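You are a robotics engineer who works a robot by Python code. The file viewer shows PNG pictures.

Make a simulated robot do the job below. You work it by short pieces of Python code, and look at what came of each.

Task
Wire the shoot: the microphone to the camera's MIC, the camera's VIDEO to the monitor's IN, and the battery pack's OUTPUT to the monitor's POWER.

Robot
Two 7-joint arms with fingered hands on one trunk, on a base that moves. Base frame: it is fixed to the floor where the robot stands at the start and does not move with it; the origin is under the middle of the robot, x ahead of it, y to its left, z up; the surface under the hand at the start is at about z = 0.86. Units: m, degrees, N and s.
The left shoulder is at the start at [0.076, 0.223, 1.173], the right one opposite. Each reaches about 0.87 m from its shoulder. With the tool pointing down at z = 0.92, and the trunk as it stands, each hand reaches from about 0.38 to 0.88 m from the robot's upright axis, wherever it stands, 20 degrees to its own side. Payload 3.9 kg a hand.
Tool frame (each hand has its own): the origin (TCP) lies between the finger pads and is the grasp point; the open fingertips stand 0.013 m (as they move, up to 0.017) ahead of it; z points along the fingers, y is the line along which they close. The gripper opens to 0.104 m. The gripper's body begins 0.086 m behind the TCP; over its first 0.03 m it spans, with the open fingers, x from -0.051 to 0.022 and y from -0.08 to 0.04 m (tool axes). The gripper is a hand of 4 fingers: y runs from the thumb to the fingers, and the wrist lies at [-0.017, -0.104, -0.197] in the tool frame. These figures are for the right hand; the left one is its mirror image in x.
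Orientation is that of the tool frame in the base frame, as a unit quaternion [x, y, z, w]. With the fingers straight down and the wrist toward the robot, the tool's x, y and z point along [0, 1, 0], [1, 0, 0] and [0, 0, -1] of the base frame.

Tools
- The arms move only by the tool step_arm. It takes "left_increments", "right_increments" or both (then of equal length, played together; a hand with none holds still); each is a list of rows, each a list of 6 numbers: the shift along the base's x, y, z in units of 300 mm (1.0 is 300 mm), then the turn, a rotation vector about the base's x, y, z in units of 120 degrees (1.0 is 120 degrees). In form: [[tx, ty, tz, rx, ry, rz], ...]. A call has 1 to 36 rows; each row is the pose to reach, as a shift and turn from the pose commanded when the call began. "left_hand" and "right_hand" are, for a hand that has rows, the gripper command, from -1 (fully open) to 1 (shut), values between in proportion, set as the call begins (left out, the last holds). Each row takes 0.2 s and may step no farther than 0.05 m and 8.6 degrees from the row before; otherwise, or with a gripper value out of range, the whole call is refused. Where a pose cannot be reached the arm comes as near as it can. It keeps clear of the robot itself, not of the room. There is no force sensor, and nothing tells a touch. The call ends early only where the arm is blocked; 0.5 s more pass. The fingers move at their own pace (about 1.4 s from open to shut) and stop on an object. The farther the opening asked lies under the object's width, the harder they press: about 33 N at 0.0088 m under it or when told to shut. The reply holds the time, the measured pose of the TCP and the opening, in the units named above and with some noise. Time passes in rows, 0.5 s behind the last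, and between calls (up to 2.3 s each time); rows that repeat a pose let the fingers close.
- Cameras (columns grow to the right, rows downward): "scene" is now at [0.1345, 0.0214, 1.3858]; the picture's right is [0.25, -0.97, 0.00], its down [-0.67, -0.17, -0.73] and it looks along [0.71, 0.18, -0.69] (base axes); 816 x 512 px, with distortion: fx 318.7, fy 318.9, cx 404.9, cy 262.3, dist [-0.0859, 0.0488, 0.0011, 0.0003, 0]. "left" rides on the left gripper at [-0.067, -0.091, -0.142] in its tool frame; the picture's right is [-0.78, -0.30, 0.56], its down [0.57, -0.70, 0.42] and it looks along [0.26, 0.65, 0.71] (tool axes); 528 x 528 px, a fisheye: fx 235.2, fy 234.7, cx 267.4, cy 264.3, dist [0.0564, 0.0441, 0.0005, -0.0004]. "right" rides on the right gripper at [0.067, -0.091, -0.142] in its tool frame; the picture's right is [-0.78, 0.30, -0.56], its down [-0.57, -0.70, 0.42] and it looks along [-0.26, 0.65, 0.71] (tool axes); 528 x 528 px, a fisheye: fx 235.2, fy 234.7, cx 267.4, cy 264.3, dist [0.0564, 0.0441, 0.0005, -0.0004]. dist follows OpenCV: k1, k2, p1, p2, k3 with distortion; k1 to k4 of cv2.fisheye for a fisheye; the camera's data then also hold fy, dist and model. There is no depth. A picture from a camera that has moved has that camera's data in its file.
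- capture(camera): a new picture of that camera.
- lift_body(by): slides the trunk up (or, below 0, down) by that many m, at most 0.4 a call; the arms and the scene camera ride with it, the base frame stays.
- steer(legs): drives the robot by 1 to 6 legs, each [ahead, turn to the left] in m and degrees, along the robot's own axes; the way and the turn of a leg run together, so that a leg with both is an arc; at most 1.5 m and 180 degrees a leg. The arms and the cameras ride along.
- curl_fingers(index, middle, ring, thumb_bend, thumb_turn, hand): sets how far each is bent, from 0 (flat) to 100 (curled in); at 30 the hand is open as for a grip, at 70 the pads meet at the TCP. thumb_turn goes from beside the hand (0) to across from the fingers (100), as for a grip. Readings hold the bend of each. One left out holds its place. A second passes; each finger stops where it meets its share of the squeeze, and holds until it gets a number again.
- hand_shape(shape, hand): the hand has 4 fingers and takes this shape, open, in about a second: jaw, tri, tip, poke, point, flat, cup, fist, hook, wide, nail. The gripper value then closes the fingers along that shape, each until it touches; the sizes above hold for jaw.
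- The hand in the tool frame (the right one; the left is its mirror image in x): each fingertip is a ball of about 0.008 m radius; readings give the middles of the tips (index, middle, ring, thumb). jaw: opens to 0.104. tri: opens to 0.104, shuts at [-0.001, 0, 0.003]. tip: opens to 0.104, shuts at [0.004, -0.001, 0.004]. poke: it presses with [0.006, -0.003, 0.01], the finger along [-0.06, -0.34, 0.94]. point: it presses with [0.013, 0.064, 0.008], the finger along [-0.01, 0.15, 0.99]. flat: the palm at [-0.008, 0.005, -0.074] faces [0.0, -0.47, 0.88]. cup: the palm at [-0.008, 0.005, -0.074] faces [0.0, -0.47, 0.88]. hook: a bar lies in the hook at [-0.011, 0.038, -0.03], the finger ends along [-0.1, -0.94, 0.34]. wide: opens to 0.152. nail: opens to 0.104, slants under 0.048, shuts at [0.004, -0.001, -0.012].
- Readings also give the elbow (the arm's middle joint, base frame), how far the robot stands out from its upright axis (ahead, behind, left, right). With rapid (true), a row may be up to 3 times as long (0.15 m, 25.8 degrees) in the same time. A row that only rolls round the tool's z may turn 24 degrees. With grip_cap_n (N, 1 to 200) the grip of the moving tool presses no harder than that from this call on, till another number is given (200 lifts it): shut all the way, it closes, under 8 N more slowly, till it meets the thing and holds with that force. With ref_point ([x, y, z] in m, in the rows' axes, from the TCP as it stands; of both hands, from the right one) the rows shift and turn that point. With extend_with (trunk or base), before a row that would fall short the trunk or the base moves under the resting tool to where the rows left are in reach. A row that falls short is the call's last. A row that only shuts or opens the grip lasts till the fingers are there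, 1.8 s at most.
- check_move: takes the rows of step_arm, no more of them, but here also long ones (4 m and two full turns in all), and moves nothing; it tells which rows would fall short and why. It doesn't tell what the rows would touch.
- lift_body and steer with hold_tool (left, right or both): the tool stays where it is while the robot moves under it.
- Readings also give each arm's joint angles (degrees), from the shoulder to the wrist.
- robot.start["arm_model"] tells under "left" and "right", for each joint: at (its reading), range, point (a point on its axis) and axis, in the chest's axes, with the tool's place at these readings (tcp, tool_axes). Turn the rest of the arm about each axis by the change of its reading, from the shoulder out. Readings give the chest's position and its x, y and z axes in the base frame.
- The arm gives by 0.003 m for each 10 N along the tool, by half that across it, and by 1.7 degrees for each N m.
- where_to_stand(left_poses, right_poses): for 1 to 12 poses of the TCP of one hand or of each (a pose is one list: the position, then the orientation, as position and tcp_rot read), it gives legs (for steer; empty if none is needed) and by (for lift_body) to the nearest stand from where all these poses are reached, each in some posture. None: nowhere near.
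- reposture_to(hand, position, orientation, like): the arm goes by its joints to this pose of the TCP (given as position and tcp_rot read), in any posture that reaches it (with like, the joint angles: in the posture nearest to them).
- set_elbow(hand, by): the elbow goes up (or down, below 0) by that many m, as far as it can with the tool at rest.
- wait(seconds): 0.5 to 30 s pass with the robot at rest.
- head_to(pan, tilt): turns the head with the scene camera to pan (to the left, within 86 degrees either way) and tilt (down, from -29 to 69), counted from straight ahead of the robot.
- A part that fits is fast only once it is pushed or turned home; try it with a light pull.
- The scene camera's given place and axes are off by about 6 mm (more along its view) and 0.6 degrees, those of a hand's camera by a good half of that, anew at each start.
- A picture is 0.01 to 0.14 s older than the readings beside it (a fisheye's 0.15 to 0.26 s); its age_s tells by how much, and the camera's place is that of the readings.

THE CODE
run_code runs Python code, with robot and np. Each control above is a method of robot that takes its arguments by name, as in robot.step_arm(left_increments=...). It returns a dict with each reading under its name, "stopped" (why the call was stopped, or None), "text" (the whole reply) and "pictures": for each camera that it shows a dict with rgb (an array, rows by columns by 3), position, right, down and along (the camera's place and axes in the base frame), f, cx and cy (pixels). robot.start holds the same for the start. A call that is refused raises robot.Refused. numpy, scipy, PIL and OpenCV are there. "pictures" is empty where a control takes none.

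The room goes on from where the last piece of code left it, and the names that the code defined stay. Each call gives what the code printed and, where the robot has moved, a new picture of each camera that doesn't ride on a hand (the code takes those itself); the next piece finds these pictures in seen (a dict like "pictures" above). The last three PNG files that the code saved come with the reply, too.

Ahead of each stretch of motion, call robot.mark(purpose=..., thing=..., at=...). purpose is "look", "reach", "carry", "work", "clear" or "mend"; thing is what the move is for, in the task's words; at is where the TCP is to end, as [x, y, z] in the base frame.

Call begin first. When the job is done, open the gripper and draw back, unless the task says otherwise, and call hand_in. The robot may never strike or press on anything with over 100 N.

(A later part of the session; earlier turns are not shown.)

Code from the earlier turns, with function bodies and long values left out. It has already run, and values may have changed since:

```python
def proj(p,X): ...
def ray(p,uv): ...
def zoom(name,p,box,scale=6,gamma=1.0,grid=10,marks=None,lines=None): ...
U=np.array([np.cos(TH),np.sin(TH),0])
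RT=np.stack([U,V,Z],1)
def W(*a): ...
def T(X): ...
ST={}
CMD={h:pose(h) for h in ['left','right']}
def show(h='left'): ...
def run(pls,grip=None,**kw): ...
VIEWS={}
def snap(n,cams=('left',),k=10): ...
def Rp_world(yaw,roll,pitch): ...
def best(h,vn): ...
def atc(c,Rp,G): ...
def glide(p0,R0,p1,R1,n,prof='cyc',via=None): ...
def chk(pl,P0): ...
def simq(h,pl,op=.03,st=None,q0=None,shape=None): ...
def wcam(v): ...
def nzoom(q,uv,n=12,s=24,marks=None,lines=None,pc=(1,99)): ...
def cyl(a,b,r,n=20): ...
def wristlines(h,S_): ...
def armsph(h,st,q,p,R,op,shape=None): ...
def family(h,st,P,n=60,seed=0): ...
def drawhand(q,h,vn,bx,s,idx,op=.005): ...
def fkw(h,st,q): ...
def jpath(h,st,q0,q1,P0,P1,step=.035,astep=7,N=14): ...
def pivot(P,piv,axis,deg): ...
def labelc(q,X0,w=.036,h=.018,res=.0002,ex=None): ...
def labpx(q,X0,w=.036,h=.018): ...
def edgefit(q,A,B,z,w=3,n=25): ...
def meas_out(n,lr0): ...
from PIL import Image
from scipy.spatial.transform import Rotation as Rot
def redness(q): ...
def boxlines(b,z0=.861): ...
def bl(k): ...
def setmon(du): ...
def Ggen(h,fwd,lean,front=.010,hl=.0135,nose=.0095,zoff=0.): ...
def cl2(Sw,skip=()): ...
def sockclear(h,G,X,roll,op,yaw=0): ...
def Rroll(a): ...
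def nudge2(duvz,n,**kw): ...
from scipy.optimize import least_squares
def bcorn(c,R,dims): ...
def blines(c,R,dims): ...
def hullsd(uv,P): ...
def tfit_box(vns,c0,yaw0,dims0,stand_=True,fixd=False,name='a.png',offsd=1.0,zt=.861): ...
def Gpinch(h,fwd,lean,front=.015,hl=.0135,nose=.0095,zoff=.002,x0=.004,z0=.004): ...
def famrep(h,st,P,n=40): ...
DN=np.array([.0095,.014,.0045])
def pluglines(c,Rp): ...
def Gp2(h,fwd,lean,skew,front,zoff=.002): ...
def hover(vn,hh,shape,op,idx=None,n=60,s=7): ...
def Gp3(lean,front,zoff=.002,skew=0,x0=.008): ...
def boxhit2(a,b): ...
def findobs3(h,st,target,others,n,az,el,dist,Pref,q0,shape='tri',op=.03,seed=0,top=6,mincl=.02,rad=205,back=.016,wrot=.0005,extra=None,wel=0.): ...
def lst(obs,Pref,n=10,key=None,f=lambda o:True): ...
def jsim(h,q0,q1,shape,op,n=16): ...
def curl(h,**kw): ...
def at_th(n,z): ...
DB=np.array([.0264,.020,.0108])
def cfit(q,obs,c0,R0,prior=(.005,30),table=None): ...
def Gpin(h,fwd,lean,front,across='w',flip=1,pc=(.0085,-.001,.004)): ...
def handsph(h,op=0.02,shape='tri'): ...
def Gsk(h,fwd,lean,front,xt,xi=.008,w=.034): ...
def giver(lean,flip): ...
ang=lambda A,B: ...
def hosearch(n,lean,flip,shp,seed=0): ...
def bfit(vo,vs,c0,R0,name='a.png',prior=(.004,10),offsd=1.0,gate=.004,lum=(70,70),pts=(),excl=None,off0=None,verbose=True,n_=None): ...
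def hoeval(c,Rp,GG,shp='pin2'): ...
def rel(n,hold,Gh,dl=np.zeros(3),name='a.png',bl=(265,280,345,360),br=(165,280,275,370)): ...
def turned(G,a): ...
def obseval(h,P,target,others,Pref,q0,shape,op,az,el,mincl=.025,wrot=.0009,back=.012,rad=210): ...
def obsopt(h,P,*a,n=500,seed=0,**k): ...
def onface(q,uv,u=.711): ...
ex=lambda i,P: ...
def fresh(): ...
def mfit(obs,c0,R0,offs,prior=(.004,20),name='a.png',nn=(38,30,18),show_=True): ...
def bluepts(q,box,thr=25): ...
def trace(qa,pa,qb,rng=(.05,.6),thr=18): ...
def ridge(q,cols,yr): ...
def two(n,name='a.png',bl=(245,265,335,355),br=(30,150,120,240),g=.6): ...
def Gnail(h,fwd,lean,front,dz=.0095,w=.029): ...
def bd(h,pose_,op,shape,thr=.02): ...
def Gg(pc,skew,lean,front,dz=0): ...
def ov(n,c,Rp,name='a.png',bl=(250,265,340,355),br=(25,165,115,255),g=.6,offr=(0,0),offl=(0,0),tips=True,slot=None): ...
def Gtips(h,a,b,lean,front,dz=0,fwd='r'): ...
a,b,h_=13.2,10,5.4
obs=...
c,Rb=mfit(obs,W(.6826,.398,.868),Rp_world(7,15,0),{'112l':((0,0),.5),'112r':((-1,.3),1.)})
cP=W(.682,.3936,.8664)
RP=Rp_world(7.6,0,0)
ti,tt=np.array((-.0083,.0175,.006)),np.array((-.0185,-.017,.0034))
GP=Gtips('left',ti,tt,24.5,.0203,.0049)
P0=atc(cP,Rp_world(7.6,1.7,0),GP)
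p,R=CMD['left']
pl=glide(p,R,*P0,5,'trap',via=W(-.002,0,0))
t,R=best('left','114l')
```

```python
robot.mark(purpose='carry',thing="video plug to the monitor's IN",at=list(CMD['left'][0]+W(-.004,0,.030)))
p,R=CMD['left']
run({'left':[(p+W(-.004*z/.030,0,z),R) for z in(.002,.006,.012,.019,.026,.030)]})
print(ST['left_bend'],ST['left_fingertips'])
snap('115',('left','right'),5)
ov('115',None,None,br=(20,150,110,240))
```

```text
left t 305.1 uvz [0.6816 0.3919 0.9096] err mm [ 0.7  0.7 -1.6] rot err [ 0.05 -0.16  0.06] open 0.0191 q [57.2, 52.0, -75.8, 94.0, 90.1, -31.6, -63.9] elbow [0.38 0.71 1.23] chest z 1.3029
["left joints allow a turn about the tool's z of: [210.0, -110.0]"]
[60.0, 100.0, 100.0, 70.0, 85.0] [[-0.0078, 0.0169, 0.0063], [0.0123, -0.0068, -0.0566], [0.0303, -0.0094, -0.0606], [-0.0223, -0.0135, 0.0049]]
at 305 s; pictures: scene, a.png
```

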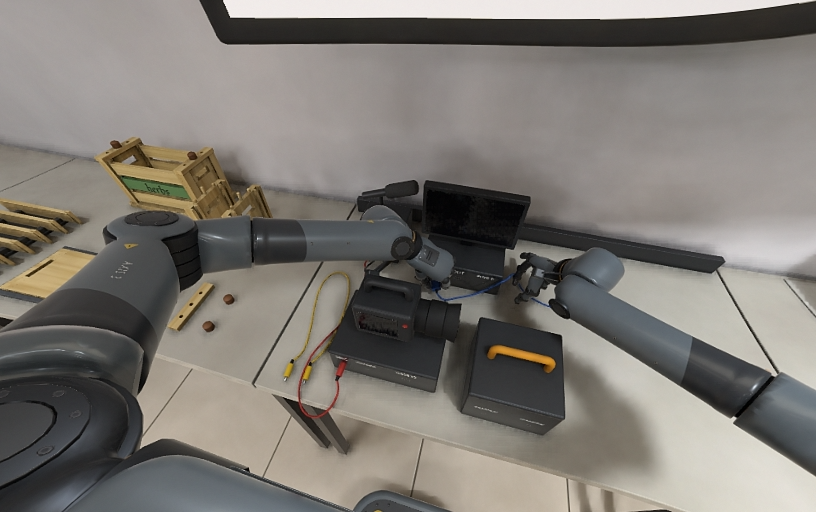

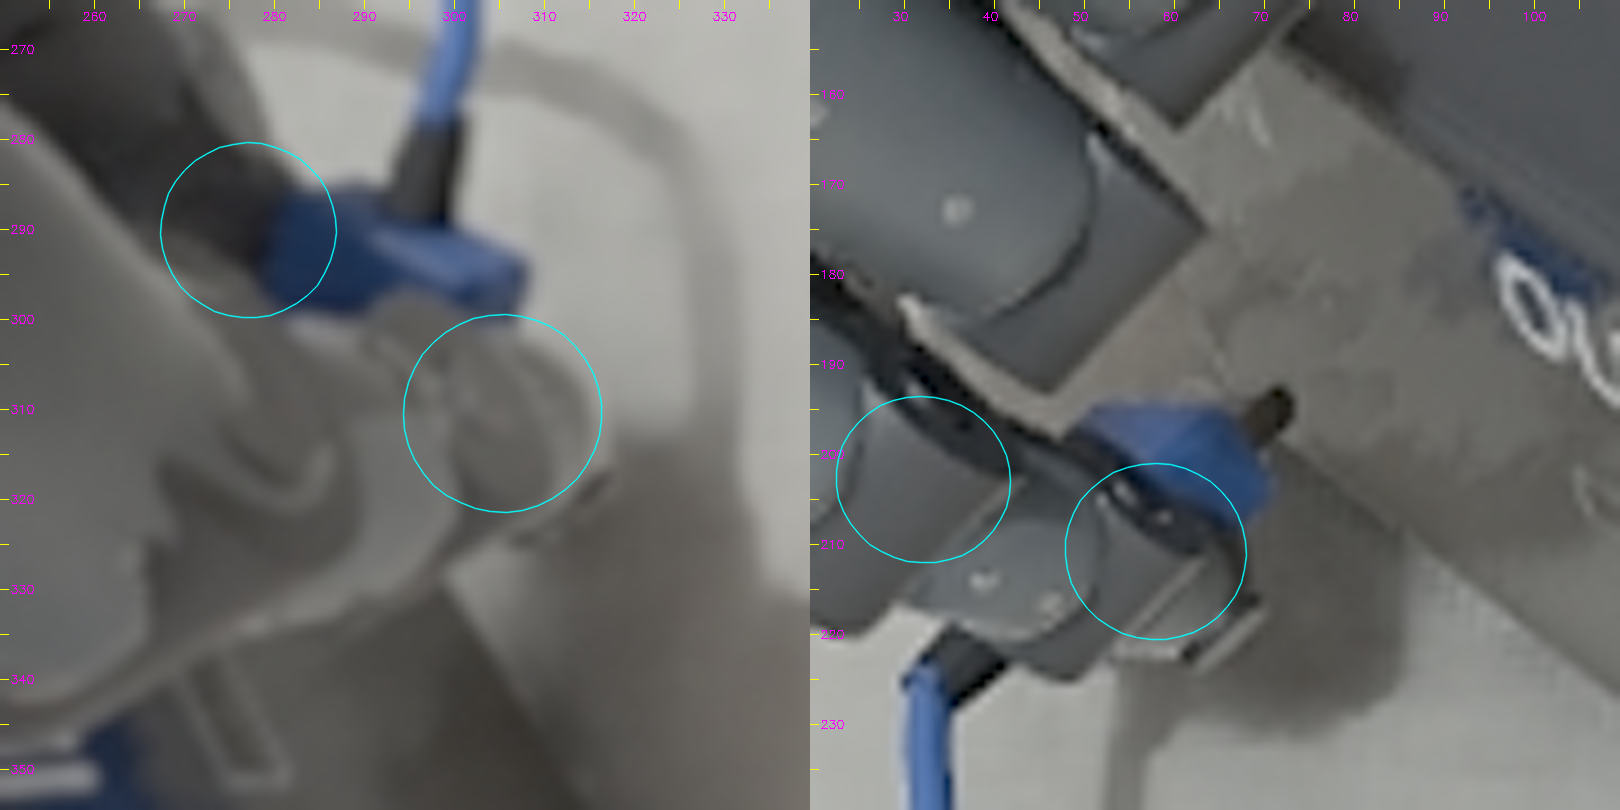

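```python
a,b,h_=13.2,10,5.4
t,R=best('left','115l')
obs={'115l':[('p',(-23.2,0,0),(298.5,278.5)),('l',((-13,0,0),(-23,0,0)),(296,288)),('l',((-a,-b,h_),(a,-b,h_)),(281.5,287)),('l',((-a,-b,h_),(a,-b,h_)),(278.8,294)),('l',((-a,b,-h_),(a,b,-h_)),(308.2,296)),('l',((-a,-b,-h_),(-a,b,-h_)),(305,291.7)),('l',((-a,-b,-h_),(-a,b,-h_)),(290,285.3))],
'115r':[('p',(-23.2,0,0),(32.8,226.2)),('p',(22.7,0,0),(72.5,193.5)),('l',((a,-b,-h_),(-a,-b,-h_)),(69.5,205.5)),('l',((a,-b,h_),(a,-b,-h_)),(68,197.5)),('l',((a,b,h_),(-a,b,h_)),(50.5,195.5))]}
c,Rb=mfit(obs,W(.678,.395,.898),Rp_world(15,40,0),{'115l':((0,0),.3),'115r':((-1,.3),1.)})
print('tips in plug axes',((np.array(VIEWS['115l']['ST']['left_fingertips'])[[0,3]]@R.T+t-c)@Rb*1e3).round(1))
```

```text
c [0.6768 0.391  0.8938] yaw,roll,pitch [15.2 22.3 -2.9] off [-0.   0.1 -1.2  1.2] res [ 0.4 -0.1  0.2 -0.6  0.1  0.4 -0.5  0.5  0.2 -0.7 -3.2 -0.6  0.3  0.1
  0.9]
tips in plug axes [[ -6.2 -15.5   0.4]
 [ -6.   17.    9.3]]
at 305 s; pictures: a.png
```

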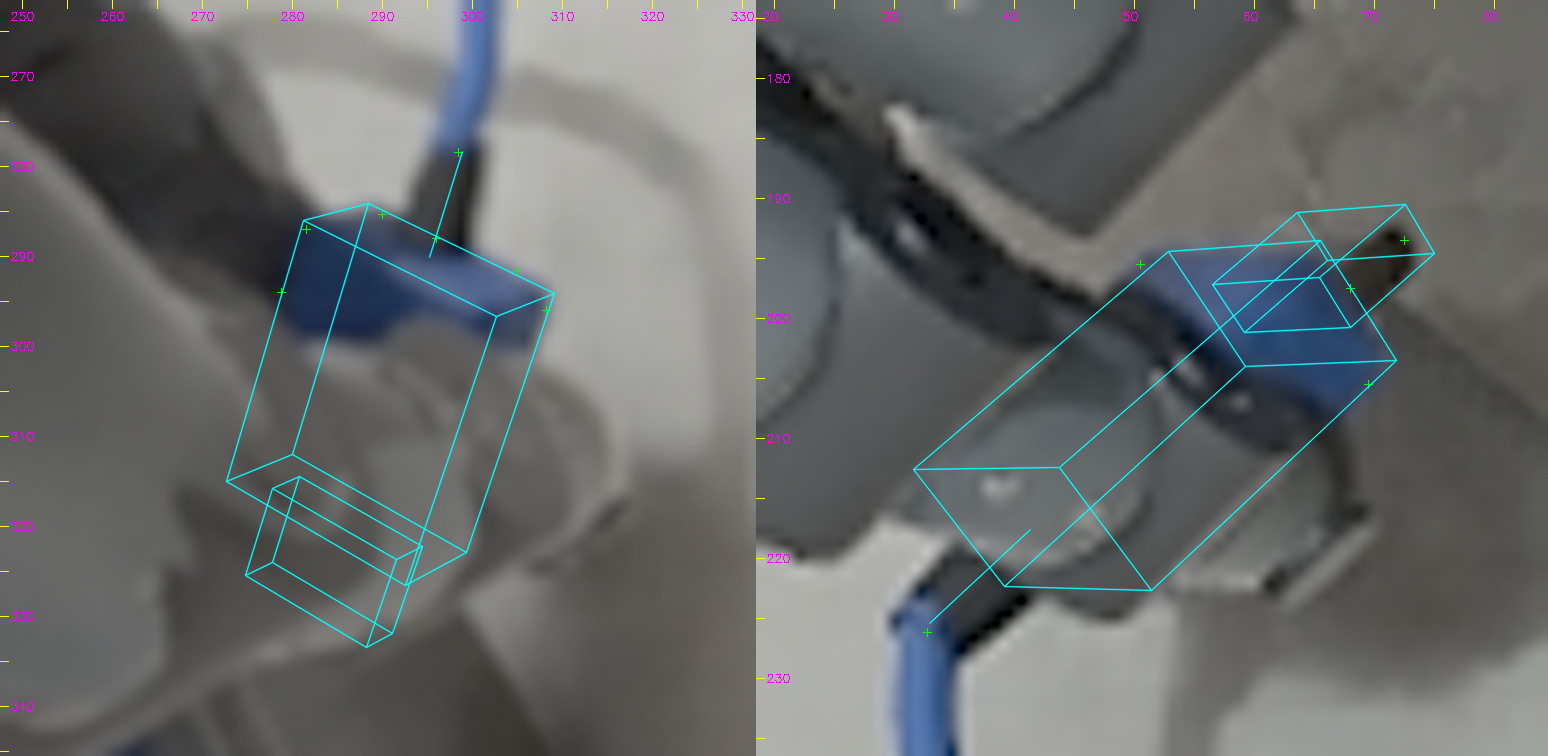

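```python
obs['115r'][1]=('p',(22.7,-7,0),(72.7,193.3))
c,Rb=mfit(obs,W(.678,.395,.898),Rp_world(15,25,0),{'115l':((0,0),.3),'115r':((-1,.3),1.)},show_=False)
GL=dict(c=R.T@(c-t),Rp=R.T@Rb,tip=.0227,hl=.0132,nose=.0095);print(GL['c'])
for gap in(.008,-.005,-.0095):
    P=atc(W(.7088-.0227-gap,.4039,.8975),Rp_world(0,0,0),GL);print(gap,T(P[0]).round(4),bd('left',P,.018,'pinx20'))
P=atc(W(.7088-.0227-.008,.4039,.8975),Rp_world(0,0,0),GL)
pl=glide(*CMD['left'],*P,6,'trap');print(chk(pl,CMD['left']));simq('left',pl,.018,shape='pinx20')
print([bd('left',p,.018,'pinx20') for p in pl])
ql=wcam('115l')
sl=lambda X:np.array([X+W(0,a*.00825,b*.0033) for a,b in((1,1),(1,-1),(-1,-1),(-1,1),(1,1))])
XI=W(.7088,.4039,.8975)
Image.fromarray(np.hstack([nzoom(ql,(275,343),20,20,lines=[proj(ql,sl(XI))]),nzoom(wcam('115r'),(72,186),20,20,lines=[proj(wcam('115r'),sl(XI))],pc=(25,95))])).save('a.png')
```

```text
c [0.6767 0.3914 0.8937] yaw,roll,pitch [17.2 20.3 -3.3] off [-0.   0.1 -1.5  1.4] res [ 0.  -0.3  0.2 -0.6  0.4  0.5 -0.3  0.2  0.2 -0.3  0.3 -0.5  0.1 -0.6
  0.1]
[-0.01137945  0.00136225  0.01243499]
0.008 [0.682  0.3969 0.9124] {}
-0.005 [0.695  0.3969 0.9124] {'mon': (12.8, 5)}
-0.0095 [0.6995 0.3969 0.9124] {'mon': (8.3, 5)}
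(np.float64(0.002), np.float64(7.5))
left 6 rows err 0.0001 margin 50 q [ 67.  45. -82.  89.  88. -50. -73.] elbow [0.41 0.67 1.25] {'cambody': (0.003, 0, 27), 'mon': (0.023, 3, 15)}
[{'cambody': (2.7, 27)}, {'cambody': (8.5, 27)}, {'cambody': (17.9, 27)}, {}, {}, {}]
at 305 s; pictures: a.png
```

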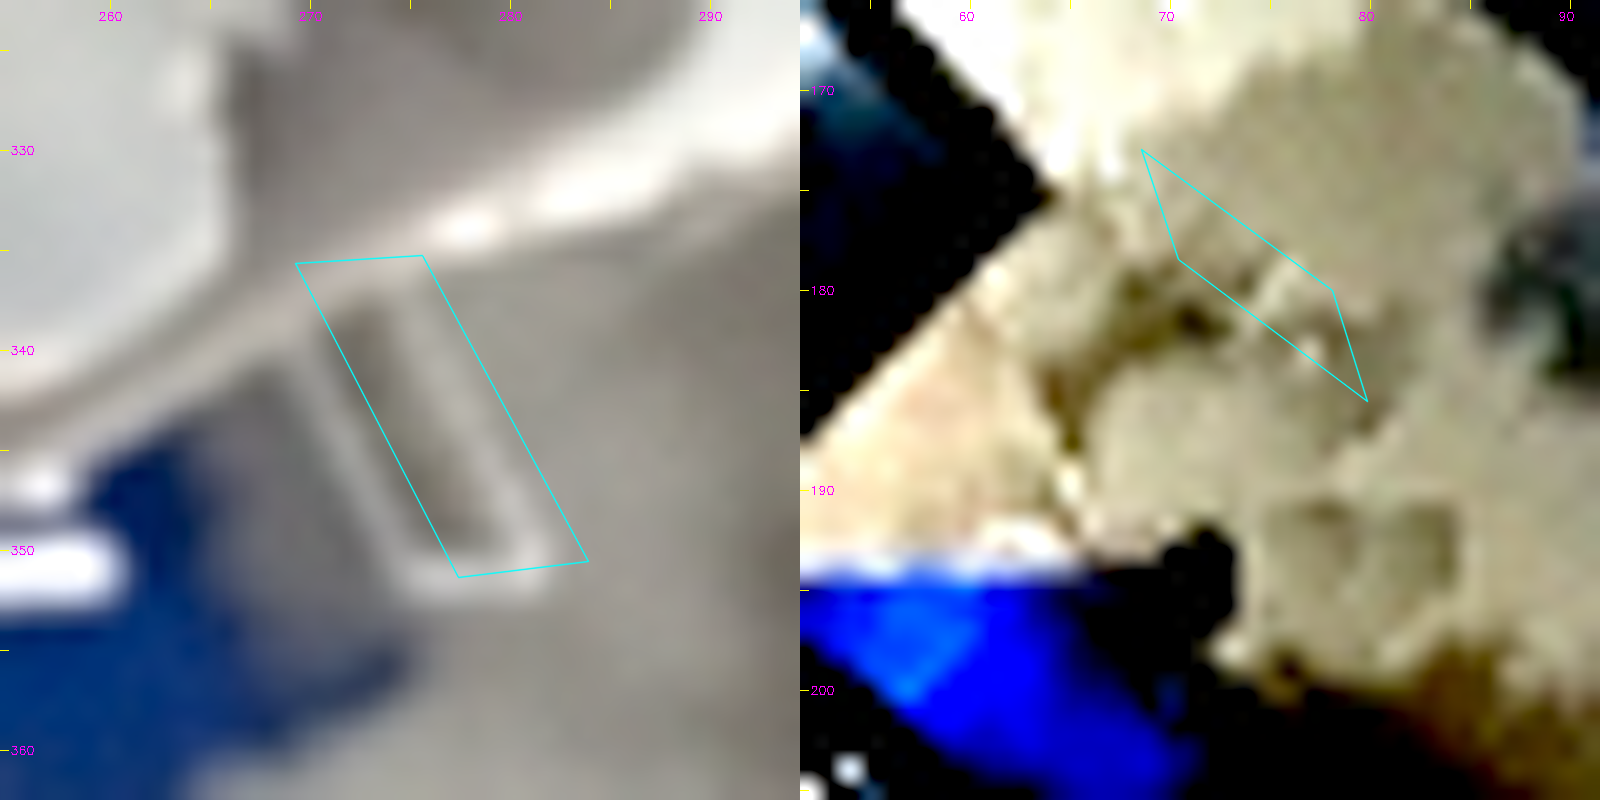

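```python
XI=onface(ql,(274.2,344.3),.7088);print(T(XI).round(4))
P=atc(W(.7088-.0227-.008,T(XI)[1],T(XI)[2]),Rp_world(0,0,0),GL)
pl=glide(*CMD['left'],*P,6,'trap',via=W(-.001,0,.002));print(chk(pl,CMD['left']))
robot.mark(purpose='carry',thing="video plug to the monitor's IN",at=list(P[0]))
run({'left':pl})
print(ST['left_bend'],ST['left_fingertips'])
snap('116',('left','right'),8)
t,R=best('left','116l');c,Rb=t+R@GL['c'],R@GL['Rp']
def mir(X,u=.7088): X=np.atleast_2d(X);return X+np.outer(2*(u-X@U),U)
def ov2(n,c,Rp,name='a.png',bl=(235,270,335,370),br=(30,150,130,250),g=.6,offr=(0,0),offl=(0,0),slot=None,u=.7088,raw=True):
    ims=[];im0=[]
    for h,bx,off in(('l',bl,offl),('r',br,offr)):
        q=wcam(n+h);L0=pluglines(c,Rp)+[np.array([c-Rp[:,0]*s_ for s_ in(.0132,.0232)])];Ls=[proj(q,l)+off for l in L0]+[proj(q,mir(l,u))+off for l in L0]
        if slot is not None: Ls.append(proj(q,sl(slot))+off)
        ims.append(zoom(None,q,bx,810//(bx[3]-bx[1]),g,grid=5,lines=Ls));im0.append(zoom(None,q,bx,810//(bx[3]-bx[1]),g,grid=5))
    hh=min(len(i) for i in ims);Image.fromarray(np.hstack([i[:hh] for i in ims])).save(name)
    if raw: Image.fromarray(np.hstack([i[:hh] for i in im0])).save('raw.png')
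ov2('116',c,Rb,slot=XI,offr=(-1.5,1.4))
```

```text
[0.7088 0.4049 0.9004]
(np.float64(0.003), np.float64(7.5))
left t 306.8 uvz [0.6836 0.3993 0.9136] err mm [ 1.6  1.4 -1.7] rot err [0.02 0.09 0.12] open 0.019 q [67.4, 45.2, -82.3, 88.5, 88.1, -50.2, -73.1] elbow [0.41 0.67 1.25] chest z 1.3044
["left joints allow a turn about the tool's z of: [170.0, -170.0]"]
[60.0, 100.0, 100.0, 70.0, 85.0] [[-0.0078, 0.0169, 0.0063], [0.0123, -0.0068, -0.0566], [0.0303, -0.0094, -0.0606], [-0.0219, -0.0144, 0.003]]
at 307 s; pictures: scene, a.png, raw.png
```

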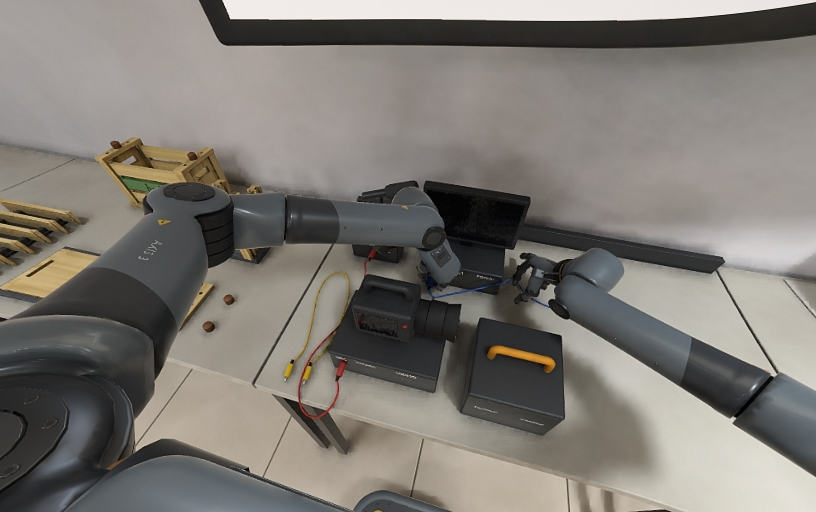

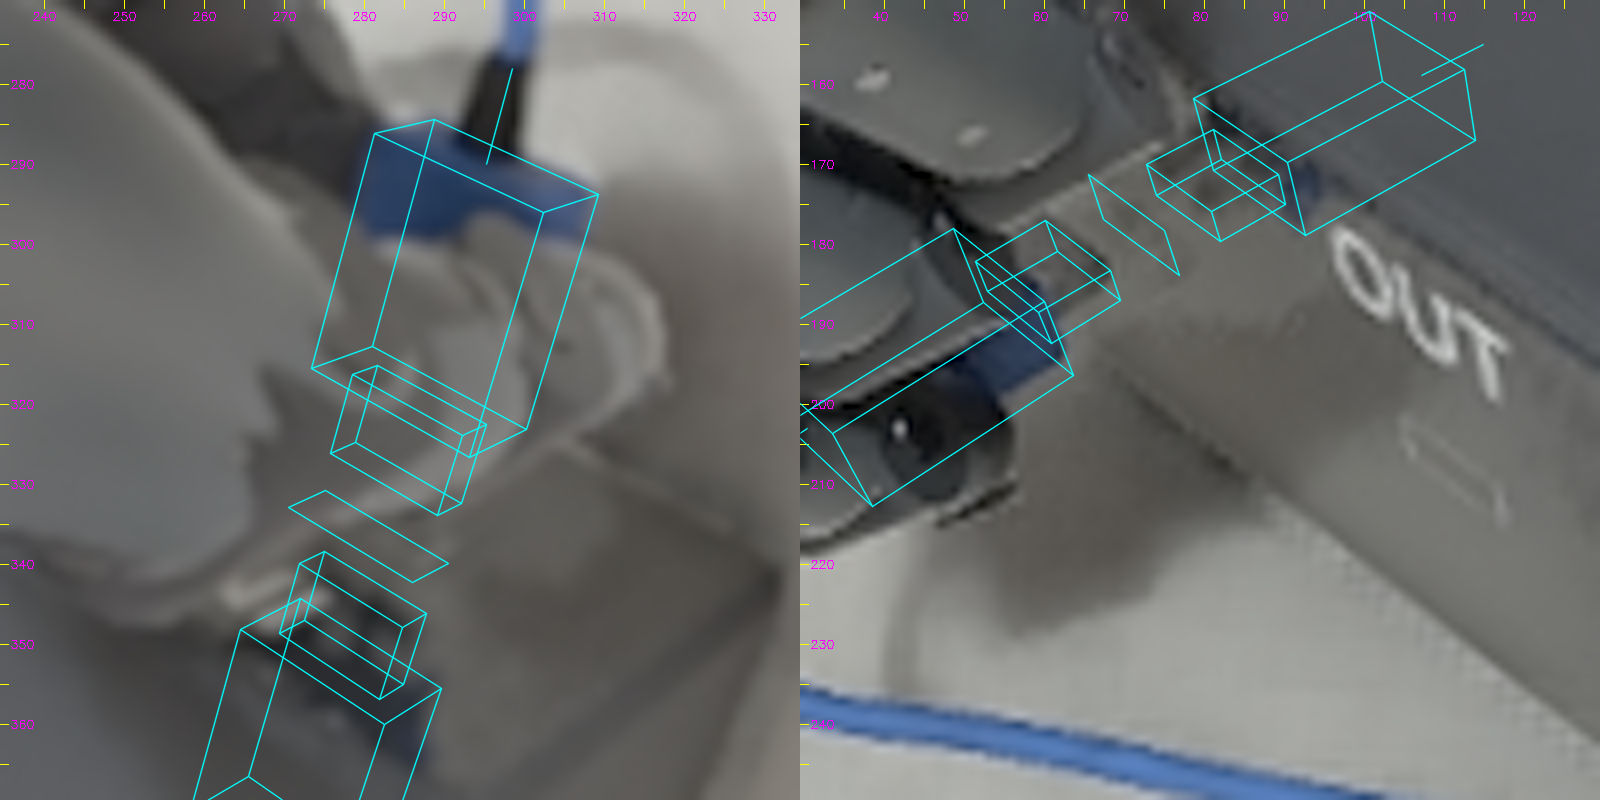

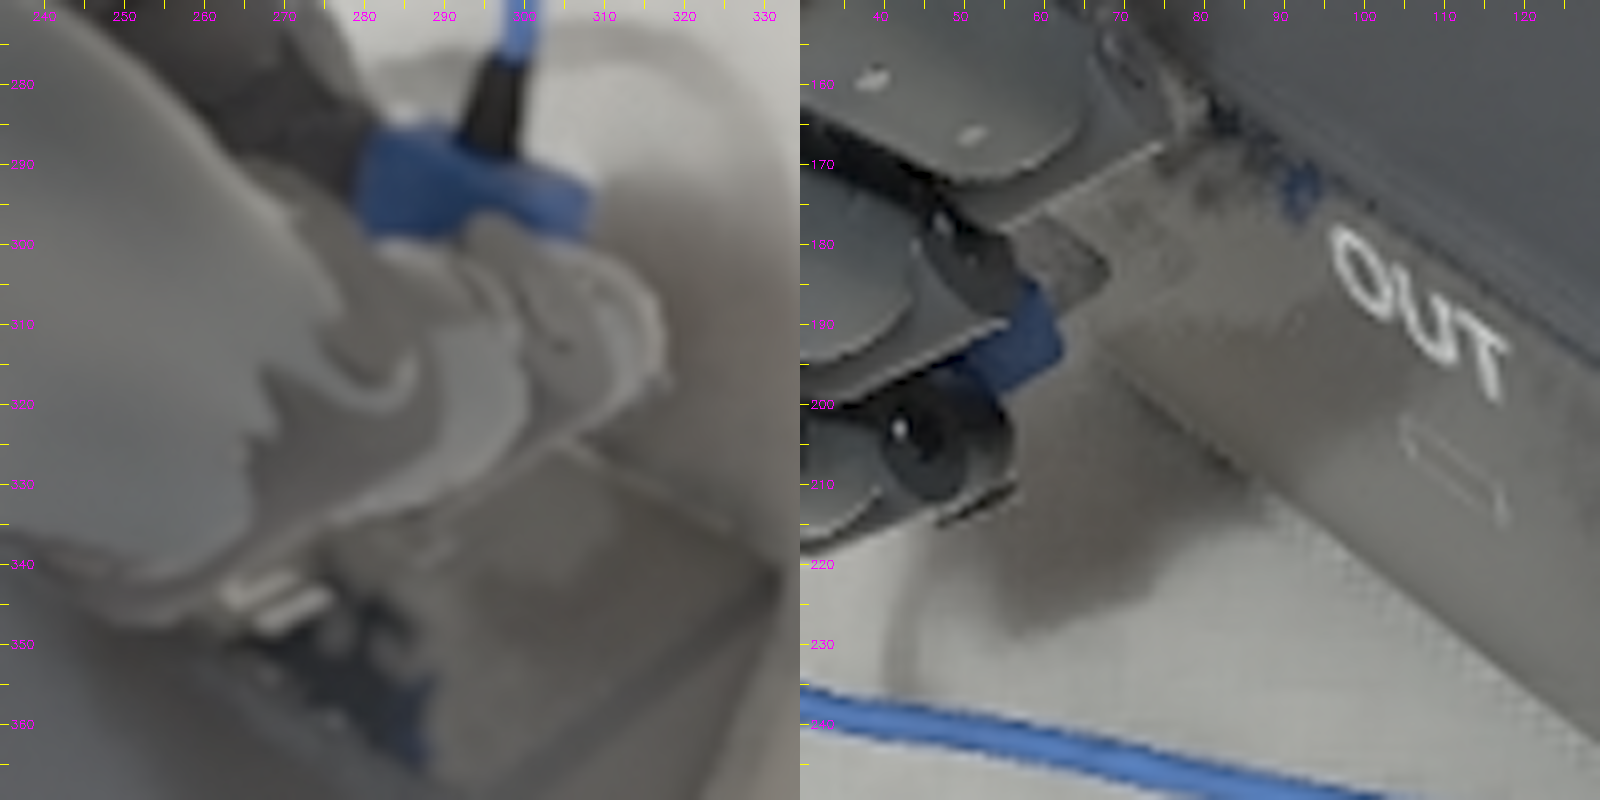

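```python
from scipy import ndimage as ndi
def hp(n,s=2.):
    I=VIEWS[n]['rgbf'].mean(-1);return I-ndi.median_filter(I,7)
names=['107r','108r','112r','115r','116r']
for n in names: print(n,T(wcam(n)['position']).round(4),proj(wcam(n),W(.7088,.344,.8975))[0].round(1))
H_=np.median([hp(n) for n in names],0)
qr=wcam('116r')
def hz(H_,box,s,lines=None,sc=8):
    p=dict(rgb=None,rgbf=np.repeat(np.clip(100+H_*sc,0,255)[...,None],3,-1).astype(np.float32));p['rgb']=p['rgbf'].astype(np.uint8);return zoom(None,p,box,s,1,grid=5,lines=lines)
XO=onface(qr,(111.3,208.3),.7088);print(T(XO))
Image.fromarray(np.vstack([np.hstack([hz(H_,(58,165,88,195),18,sc=16),hz(H_,(96,193,126,223),18),hz(hp('102r'),(58,165,88,195),18,sc=12)]),np.hstack([hz(H_,(58,165,88,195),18,[proj(qr,sl(XO+W(0,.06,0)))],sc=16),hz(H_,(96,193,126,223),18,[proj(qr,sl(XO))]),hz(hp('102r'),(96,195,126,225),18,sc=8)])])).save('a.png')
```

```text
107r [0.6278 0.2051 1.0494] [113.7 208.4]
108r [0.6278 0.2051 1.0494] [113.7 208.4]
112r [0.6275 0.2044 1.0499] [113.5 208.3]
115r [0.6275 0.2045 1.0498] [113.5 208.3]
116r [0.6277 0.2044 1.0497] [113.4 208.1]
[0.7088     0.34758945 0.89496289]
at 307 s; pictures: a.png
```

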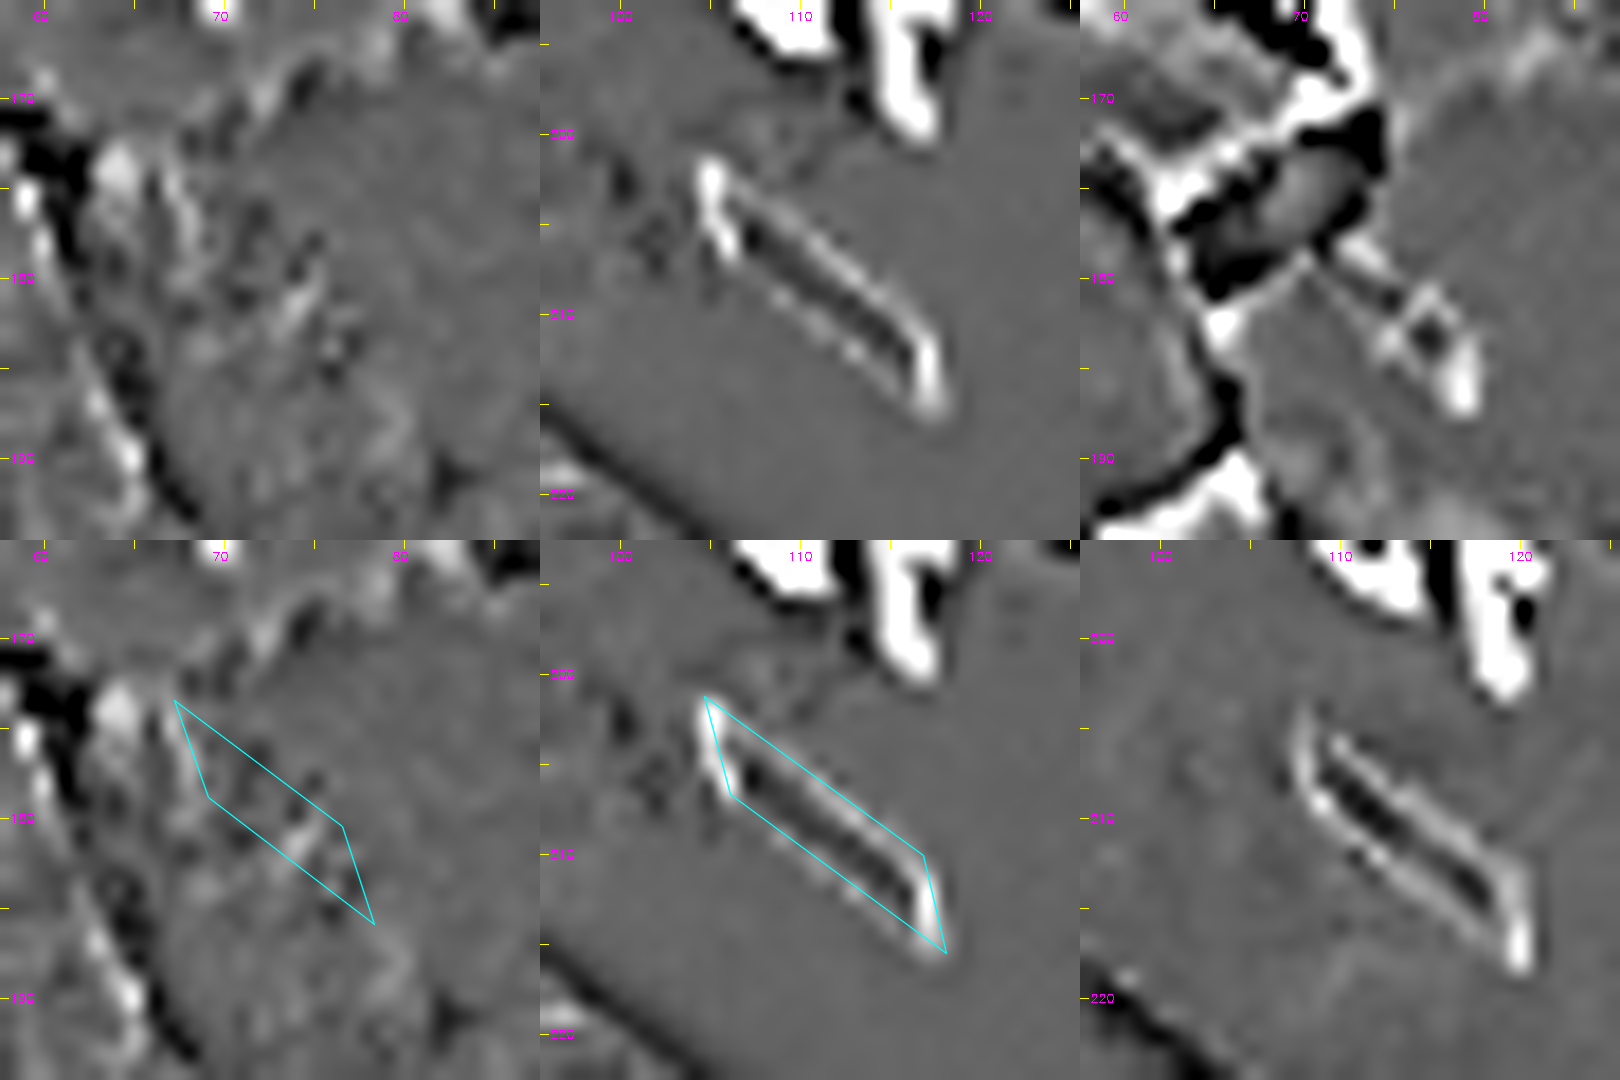

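```python
ql,qr=wcam('116l'),wcam('116r')
A=[nzoom(qr,(63,187),14,20,pc=(5,99)),nzoom(qr,(84,174),14,20,pc=(5,95)),nzoom(ql,(284,346),14,20,pc=(5,92))]
B=[nzoom(ql,(293,289),20,14),nzoom(ql,(318,340),28,10,pc=(1,95)),nzoom(wcam('115l'),(300,350),28,10,pc=(1,97))]
Image.fromarray(np.vstack([np.hstack(A),np.hstack(B)])).save('a.png')
edges=[np.array([W(.7088,v,z) for v in np.linspace(.237,.44,30)]) for z in(.861,.933)]+[np.array([W(.7088,v,z) for z in np.linspace(.861,.933,10)]) for v in(.237,.44)]
ims=[zoom(None,wcam(n),bx,s,.7,lines=[proj(wcam(n),e) for e in edges]) for n,bx,s in(('116l',(220,290,350,420),6),('115l',(220,290,350,420),6))]
Image.fromarray(np.hstack(ims)).save('b.png')
zoom('c.png',qr,(40,130,270,310),6,.7,lines=[proj(qr,e) for e in edges]);
```

```text
at 307 s; pictures: a.png, b.png, c.png
```

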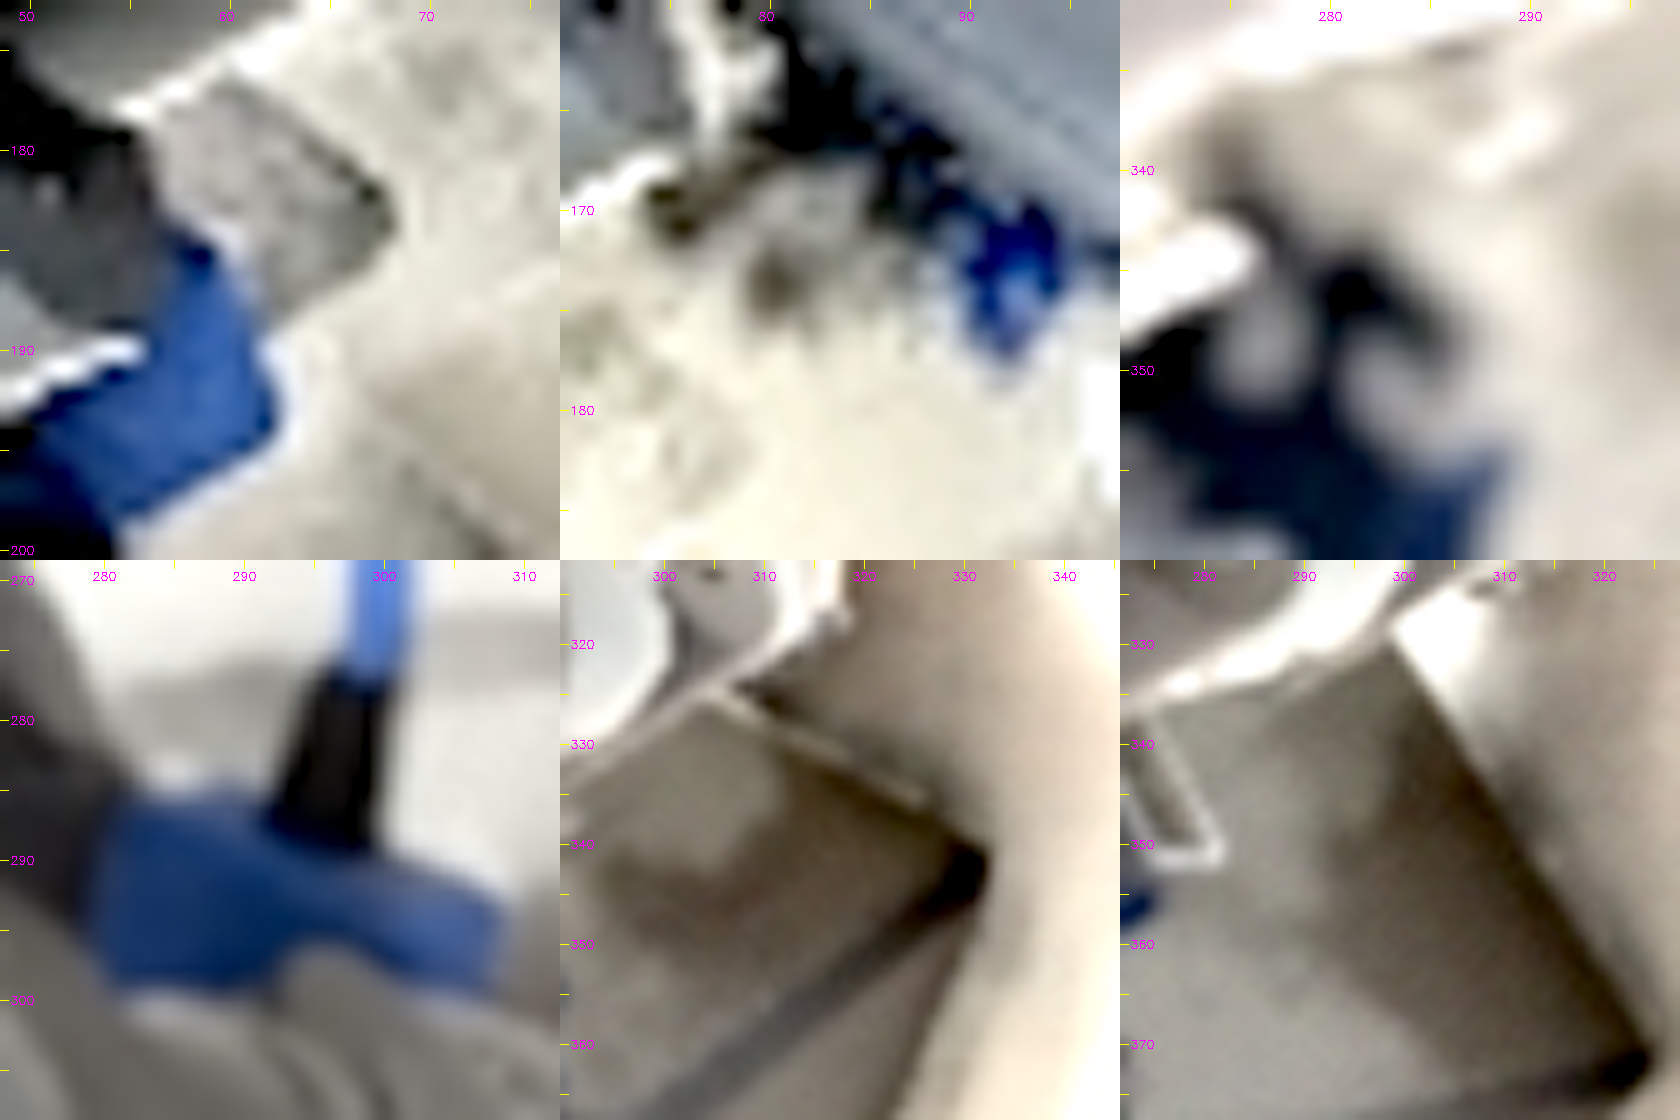

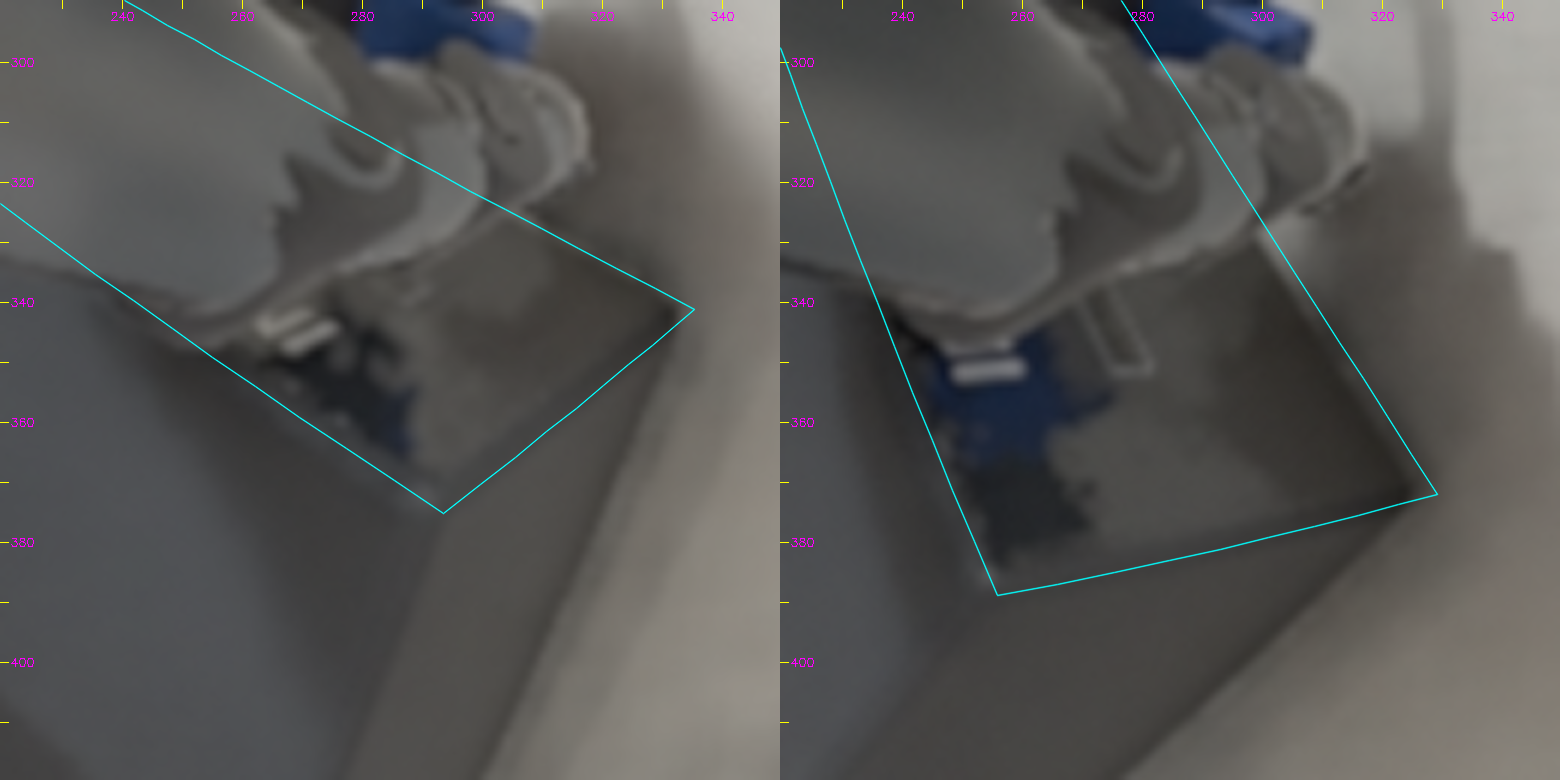

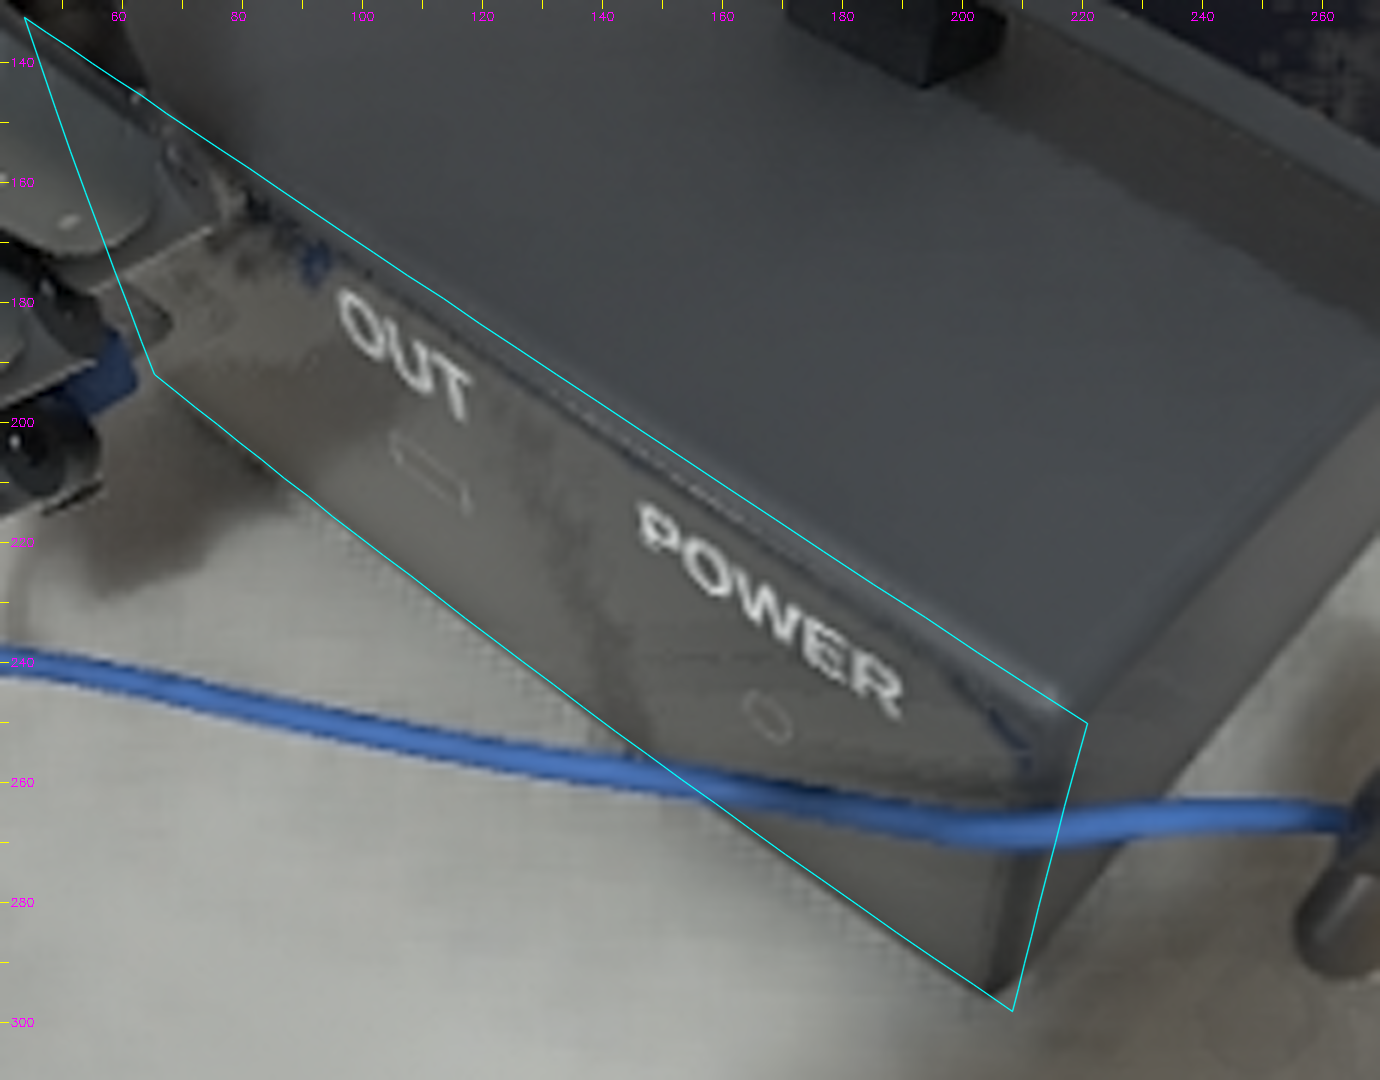

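```python
print(DN)
th=np.linspace(-np.pi/2,np.pi/2,9)
def stad(w,t): r=t/2;a=np.c_[w/2-r+r*np.cos(th),r*np.sin(th)];return np.vstack([a,-a])
NOSE=np.vstack([np.c_[np.full(18,13.2),stad(14,4.5)],np.c_[np.full(18,21.4),stad(14,4.5)],np.c_[np.full(18,22.4),stad(12.8,3.3)]])*1e-3
BODY=np.array([[i*13.2,j*10,k*5.4] for i in(-1,1) for j in(-1,1) for k in(-1,1)])*1e-3
def jfit(obs,c0,R0,X0,uf=.7088,prior=(.004,6),cp=None,zp=(.897,.001),name='a.png',boxes=None,vp=None):
    """obs[view]= list of (kind,data,uv,sd)"""
    vs=list(obs);qs=[wcam(v) for v in vs];cp=cp or {}
    def m(x): return c0+W(x[:3]),Rot.from_rotvec(np.radians(W(x[3:6]))).as_matrix()@R0,X0+W(0,x[6],x[7])
    def cam(i,x): q=dict(qs[i]);q['position']=q['position']+W(x[8+3*i:11+3*i]);return q
    def f(x):
        c,R,X=m(x);r=[x[:3]/prior[0],x[3:6]/prior[1],[(X[2]-zp[0])/zp[1]],[x[6]/.005]]
        for i,v in enumerate(vs): r.append(x[8+3*i:11+3*i]/cp.get(v,.002))
        for i,v in enumerate(vs):
            q=cam(i,x)
            for k,D,uv,sd in obs[v]:
                uv=np.atleast_2d(np.array(uv,float));tf=lambda P:c+np.atleast_2d(P)@R.T
                if k[0]=='m': tf=lambda P:mir(c+np.atleast_2d(P)@R.T,uf);k=k[1:]
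                if k=='p': r.append((proj(q,tf(np.array(D)*1e-3))[0]-uv[0])/sd)
                elif k=='l':
                    P=proj(q,tf(np.array(D)*1e-3));d=P[1]-P[0];d/=np.linalg.norm(d);r.append((d[0]*(uv-P[0])[:,1]-d[1]*(uv-P[0])[:,0])/sd)
                elif k=='h': r.append(hullsd(proj(q,tf(D)),uv)/sd)
                elif k=='s': r.append((proj(q,X+W(np.array(D)*1e-3))[0]-uv[0])/sd)
                elif k=='e':
                    for w in uv:
                        d=ray(q,w).reshape(3);s=(D[0]-q['position']@U)/(d@U);r.append([((q['position']+s*d)[2]-D[1])*abs(d@U)/np.hypot(d@U,d[2])/s*q['f']/sd])
        return np.concatenate(r)
    n=8+3*len(vs);xs=[1e-3]*3+[1]*3+[1e-3]*(n-6)
    o=least_squares(f,np.zeros(n),x_scale=xs,loss='soft_l1',f_scale=2);c,R,X=m(o.x);C=np.linalg.inv(o.jac.T@o.jac)
    e=Rot.from_matrix(RT.T@R).as_euler('ZYX',degrees=True);d=T(c+R[:,0]*.0224-X)*1e3
    J=np.array([(T((lambda a:a[0]+a[1][:,0]*.0224-a[2])(m(o.x+np.eye(n)[i]*xs[i]*.01)))*1e3-d)/(xs[i]*.01) for i in range(n)]).T
    print('c',T(c).round(4),'yaw,roll,pitch',np.round([e[0],-e[2],-e[1]],1),'+-',np.sqrt(np.diag(C))[[5,3,4]].round(1),'slot',T(X).round(4),'\ntip-slot mm',d.round(1),'+-',np.sqrt(np.diag(J@C@J.T)).round(1),'cams',(o.x[8:]*1e3).round(1),'\nres',o.fun[8+3*len(vs):].round(1))
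    ims=[]
    for i,v in enumerate(vs):
        q=cam(i,o.x);L0=blines(c,R,DB)+[c+np.vstack([NOSE[a:a+18],NOSE[a]])@R.T for a in(0,36)]+[np.array([c-R[:,0]*s_ for s_ in(.0132,.0232)])]
        u_,v_=proj(q,c+R[:,0]*.018)[0].astype(int);nn=int(.042*q['f']/np.linalg.norm(c-q['position']));bx=(boxes or {}).get(v,(max(0,u_-nn),v_-nn,max(0,u_-nn)+2*nn,v_+nn))
        ims.append(zoom(None,q,bx,(1680//len(vs) if len(vs)>2 else 820)//(bx[3]-bx[1]),.6,grid=5,lines=[proj(q,l) for l in L0]+[proj(q,mir(l,uf)) for l in L0]+[proj(q,sl(X))],marks=[w for k,D,uv,sd in obs[v] for w in np.atleast_2d(uv)]))
    hh=min(len(i) for i in ims)
    if name: Image.fromarray(np.hstack([i[:hh] for i in ims])).save(name)
    return c,R,X,d,{v:W(o.x[8+3*i:11+3*i]) for i,v in enumerate(vs)}
t,R=best('left','116l');c0,R0=t+R@GL['c'],R@GL['Rp']
obs={'116l':[('p',(-23.2,0,0),(298.3,277.2),.5),('l',((-13,0,0),(-23,0,0)),[(295.8,287.5)],.3),('h',BODY,[(280.3,288),(278.8,294),(308.4,296),(307.6,299),(305,291.9),(289.5,285.3),(284,285.6)],.4),('mh',BODY,[(288.6,356),(288,363)],.7),('mh',NOSE,[(285.7,347.5),(282,343.7)],1.),('s',(0,7.7,0),(289,338.7),.6),('e',(.7092,.8626),[(308,326.5),(325,335.8)],.7)],
'116r':[('h',NOSE,[(61.5,177.3),(66.5,181.2),(68.3,184),(66.5,186.5),(63,188.8)],.35),('h',BODY,[(60.5,186),(62.3,191),(61,195.5),(55.5,198.5)],.4),('mh',BODY,[(92,177.8)],.8),('mp',(13.2,-10,0),(90.5,173.5),1.),('s',(0,0,0),(72.1,179.5),.4),('e',(.7092,.8626),[(75,199.5),(100,219)],.7)]}
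c,Rb,XI2,dd,dc=jfit(obs,c0,R0,W(.7088,.404,.897))
```

```text
[0.0095 0.014  0.0045]
c [0.6794 0.4071 0.9003] yaw,roll,pitch [ 0.  -1.1 -2.4] +- [0.9 2.8 1.4] slot [0.7088 0.4053 0.8975] 
tip-slot mm [-7.   1.8  1.9] +- [0.2 0.6 0.6] cams [ 1.1  0.5 -1.1  0.6 -1.2  1.4] 
res [-0.6  1.9  0.7 -0.1  0.  -0.5 -0.4  0.1 -1.4 -0.2 -1.2  0.8 -1.2 -0.6
  0.4  0.4 -1.1 -0.7 -0.3 -0.1 -0.1  0.9  1.8  0.4  0.6 -1.3 -1.9  0.4
  0.2 -0.4  0.9 -0.1  0.4  0.6]
at 307 s; pictures: a.png
```

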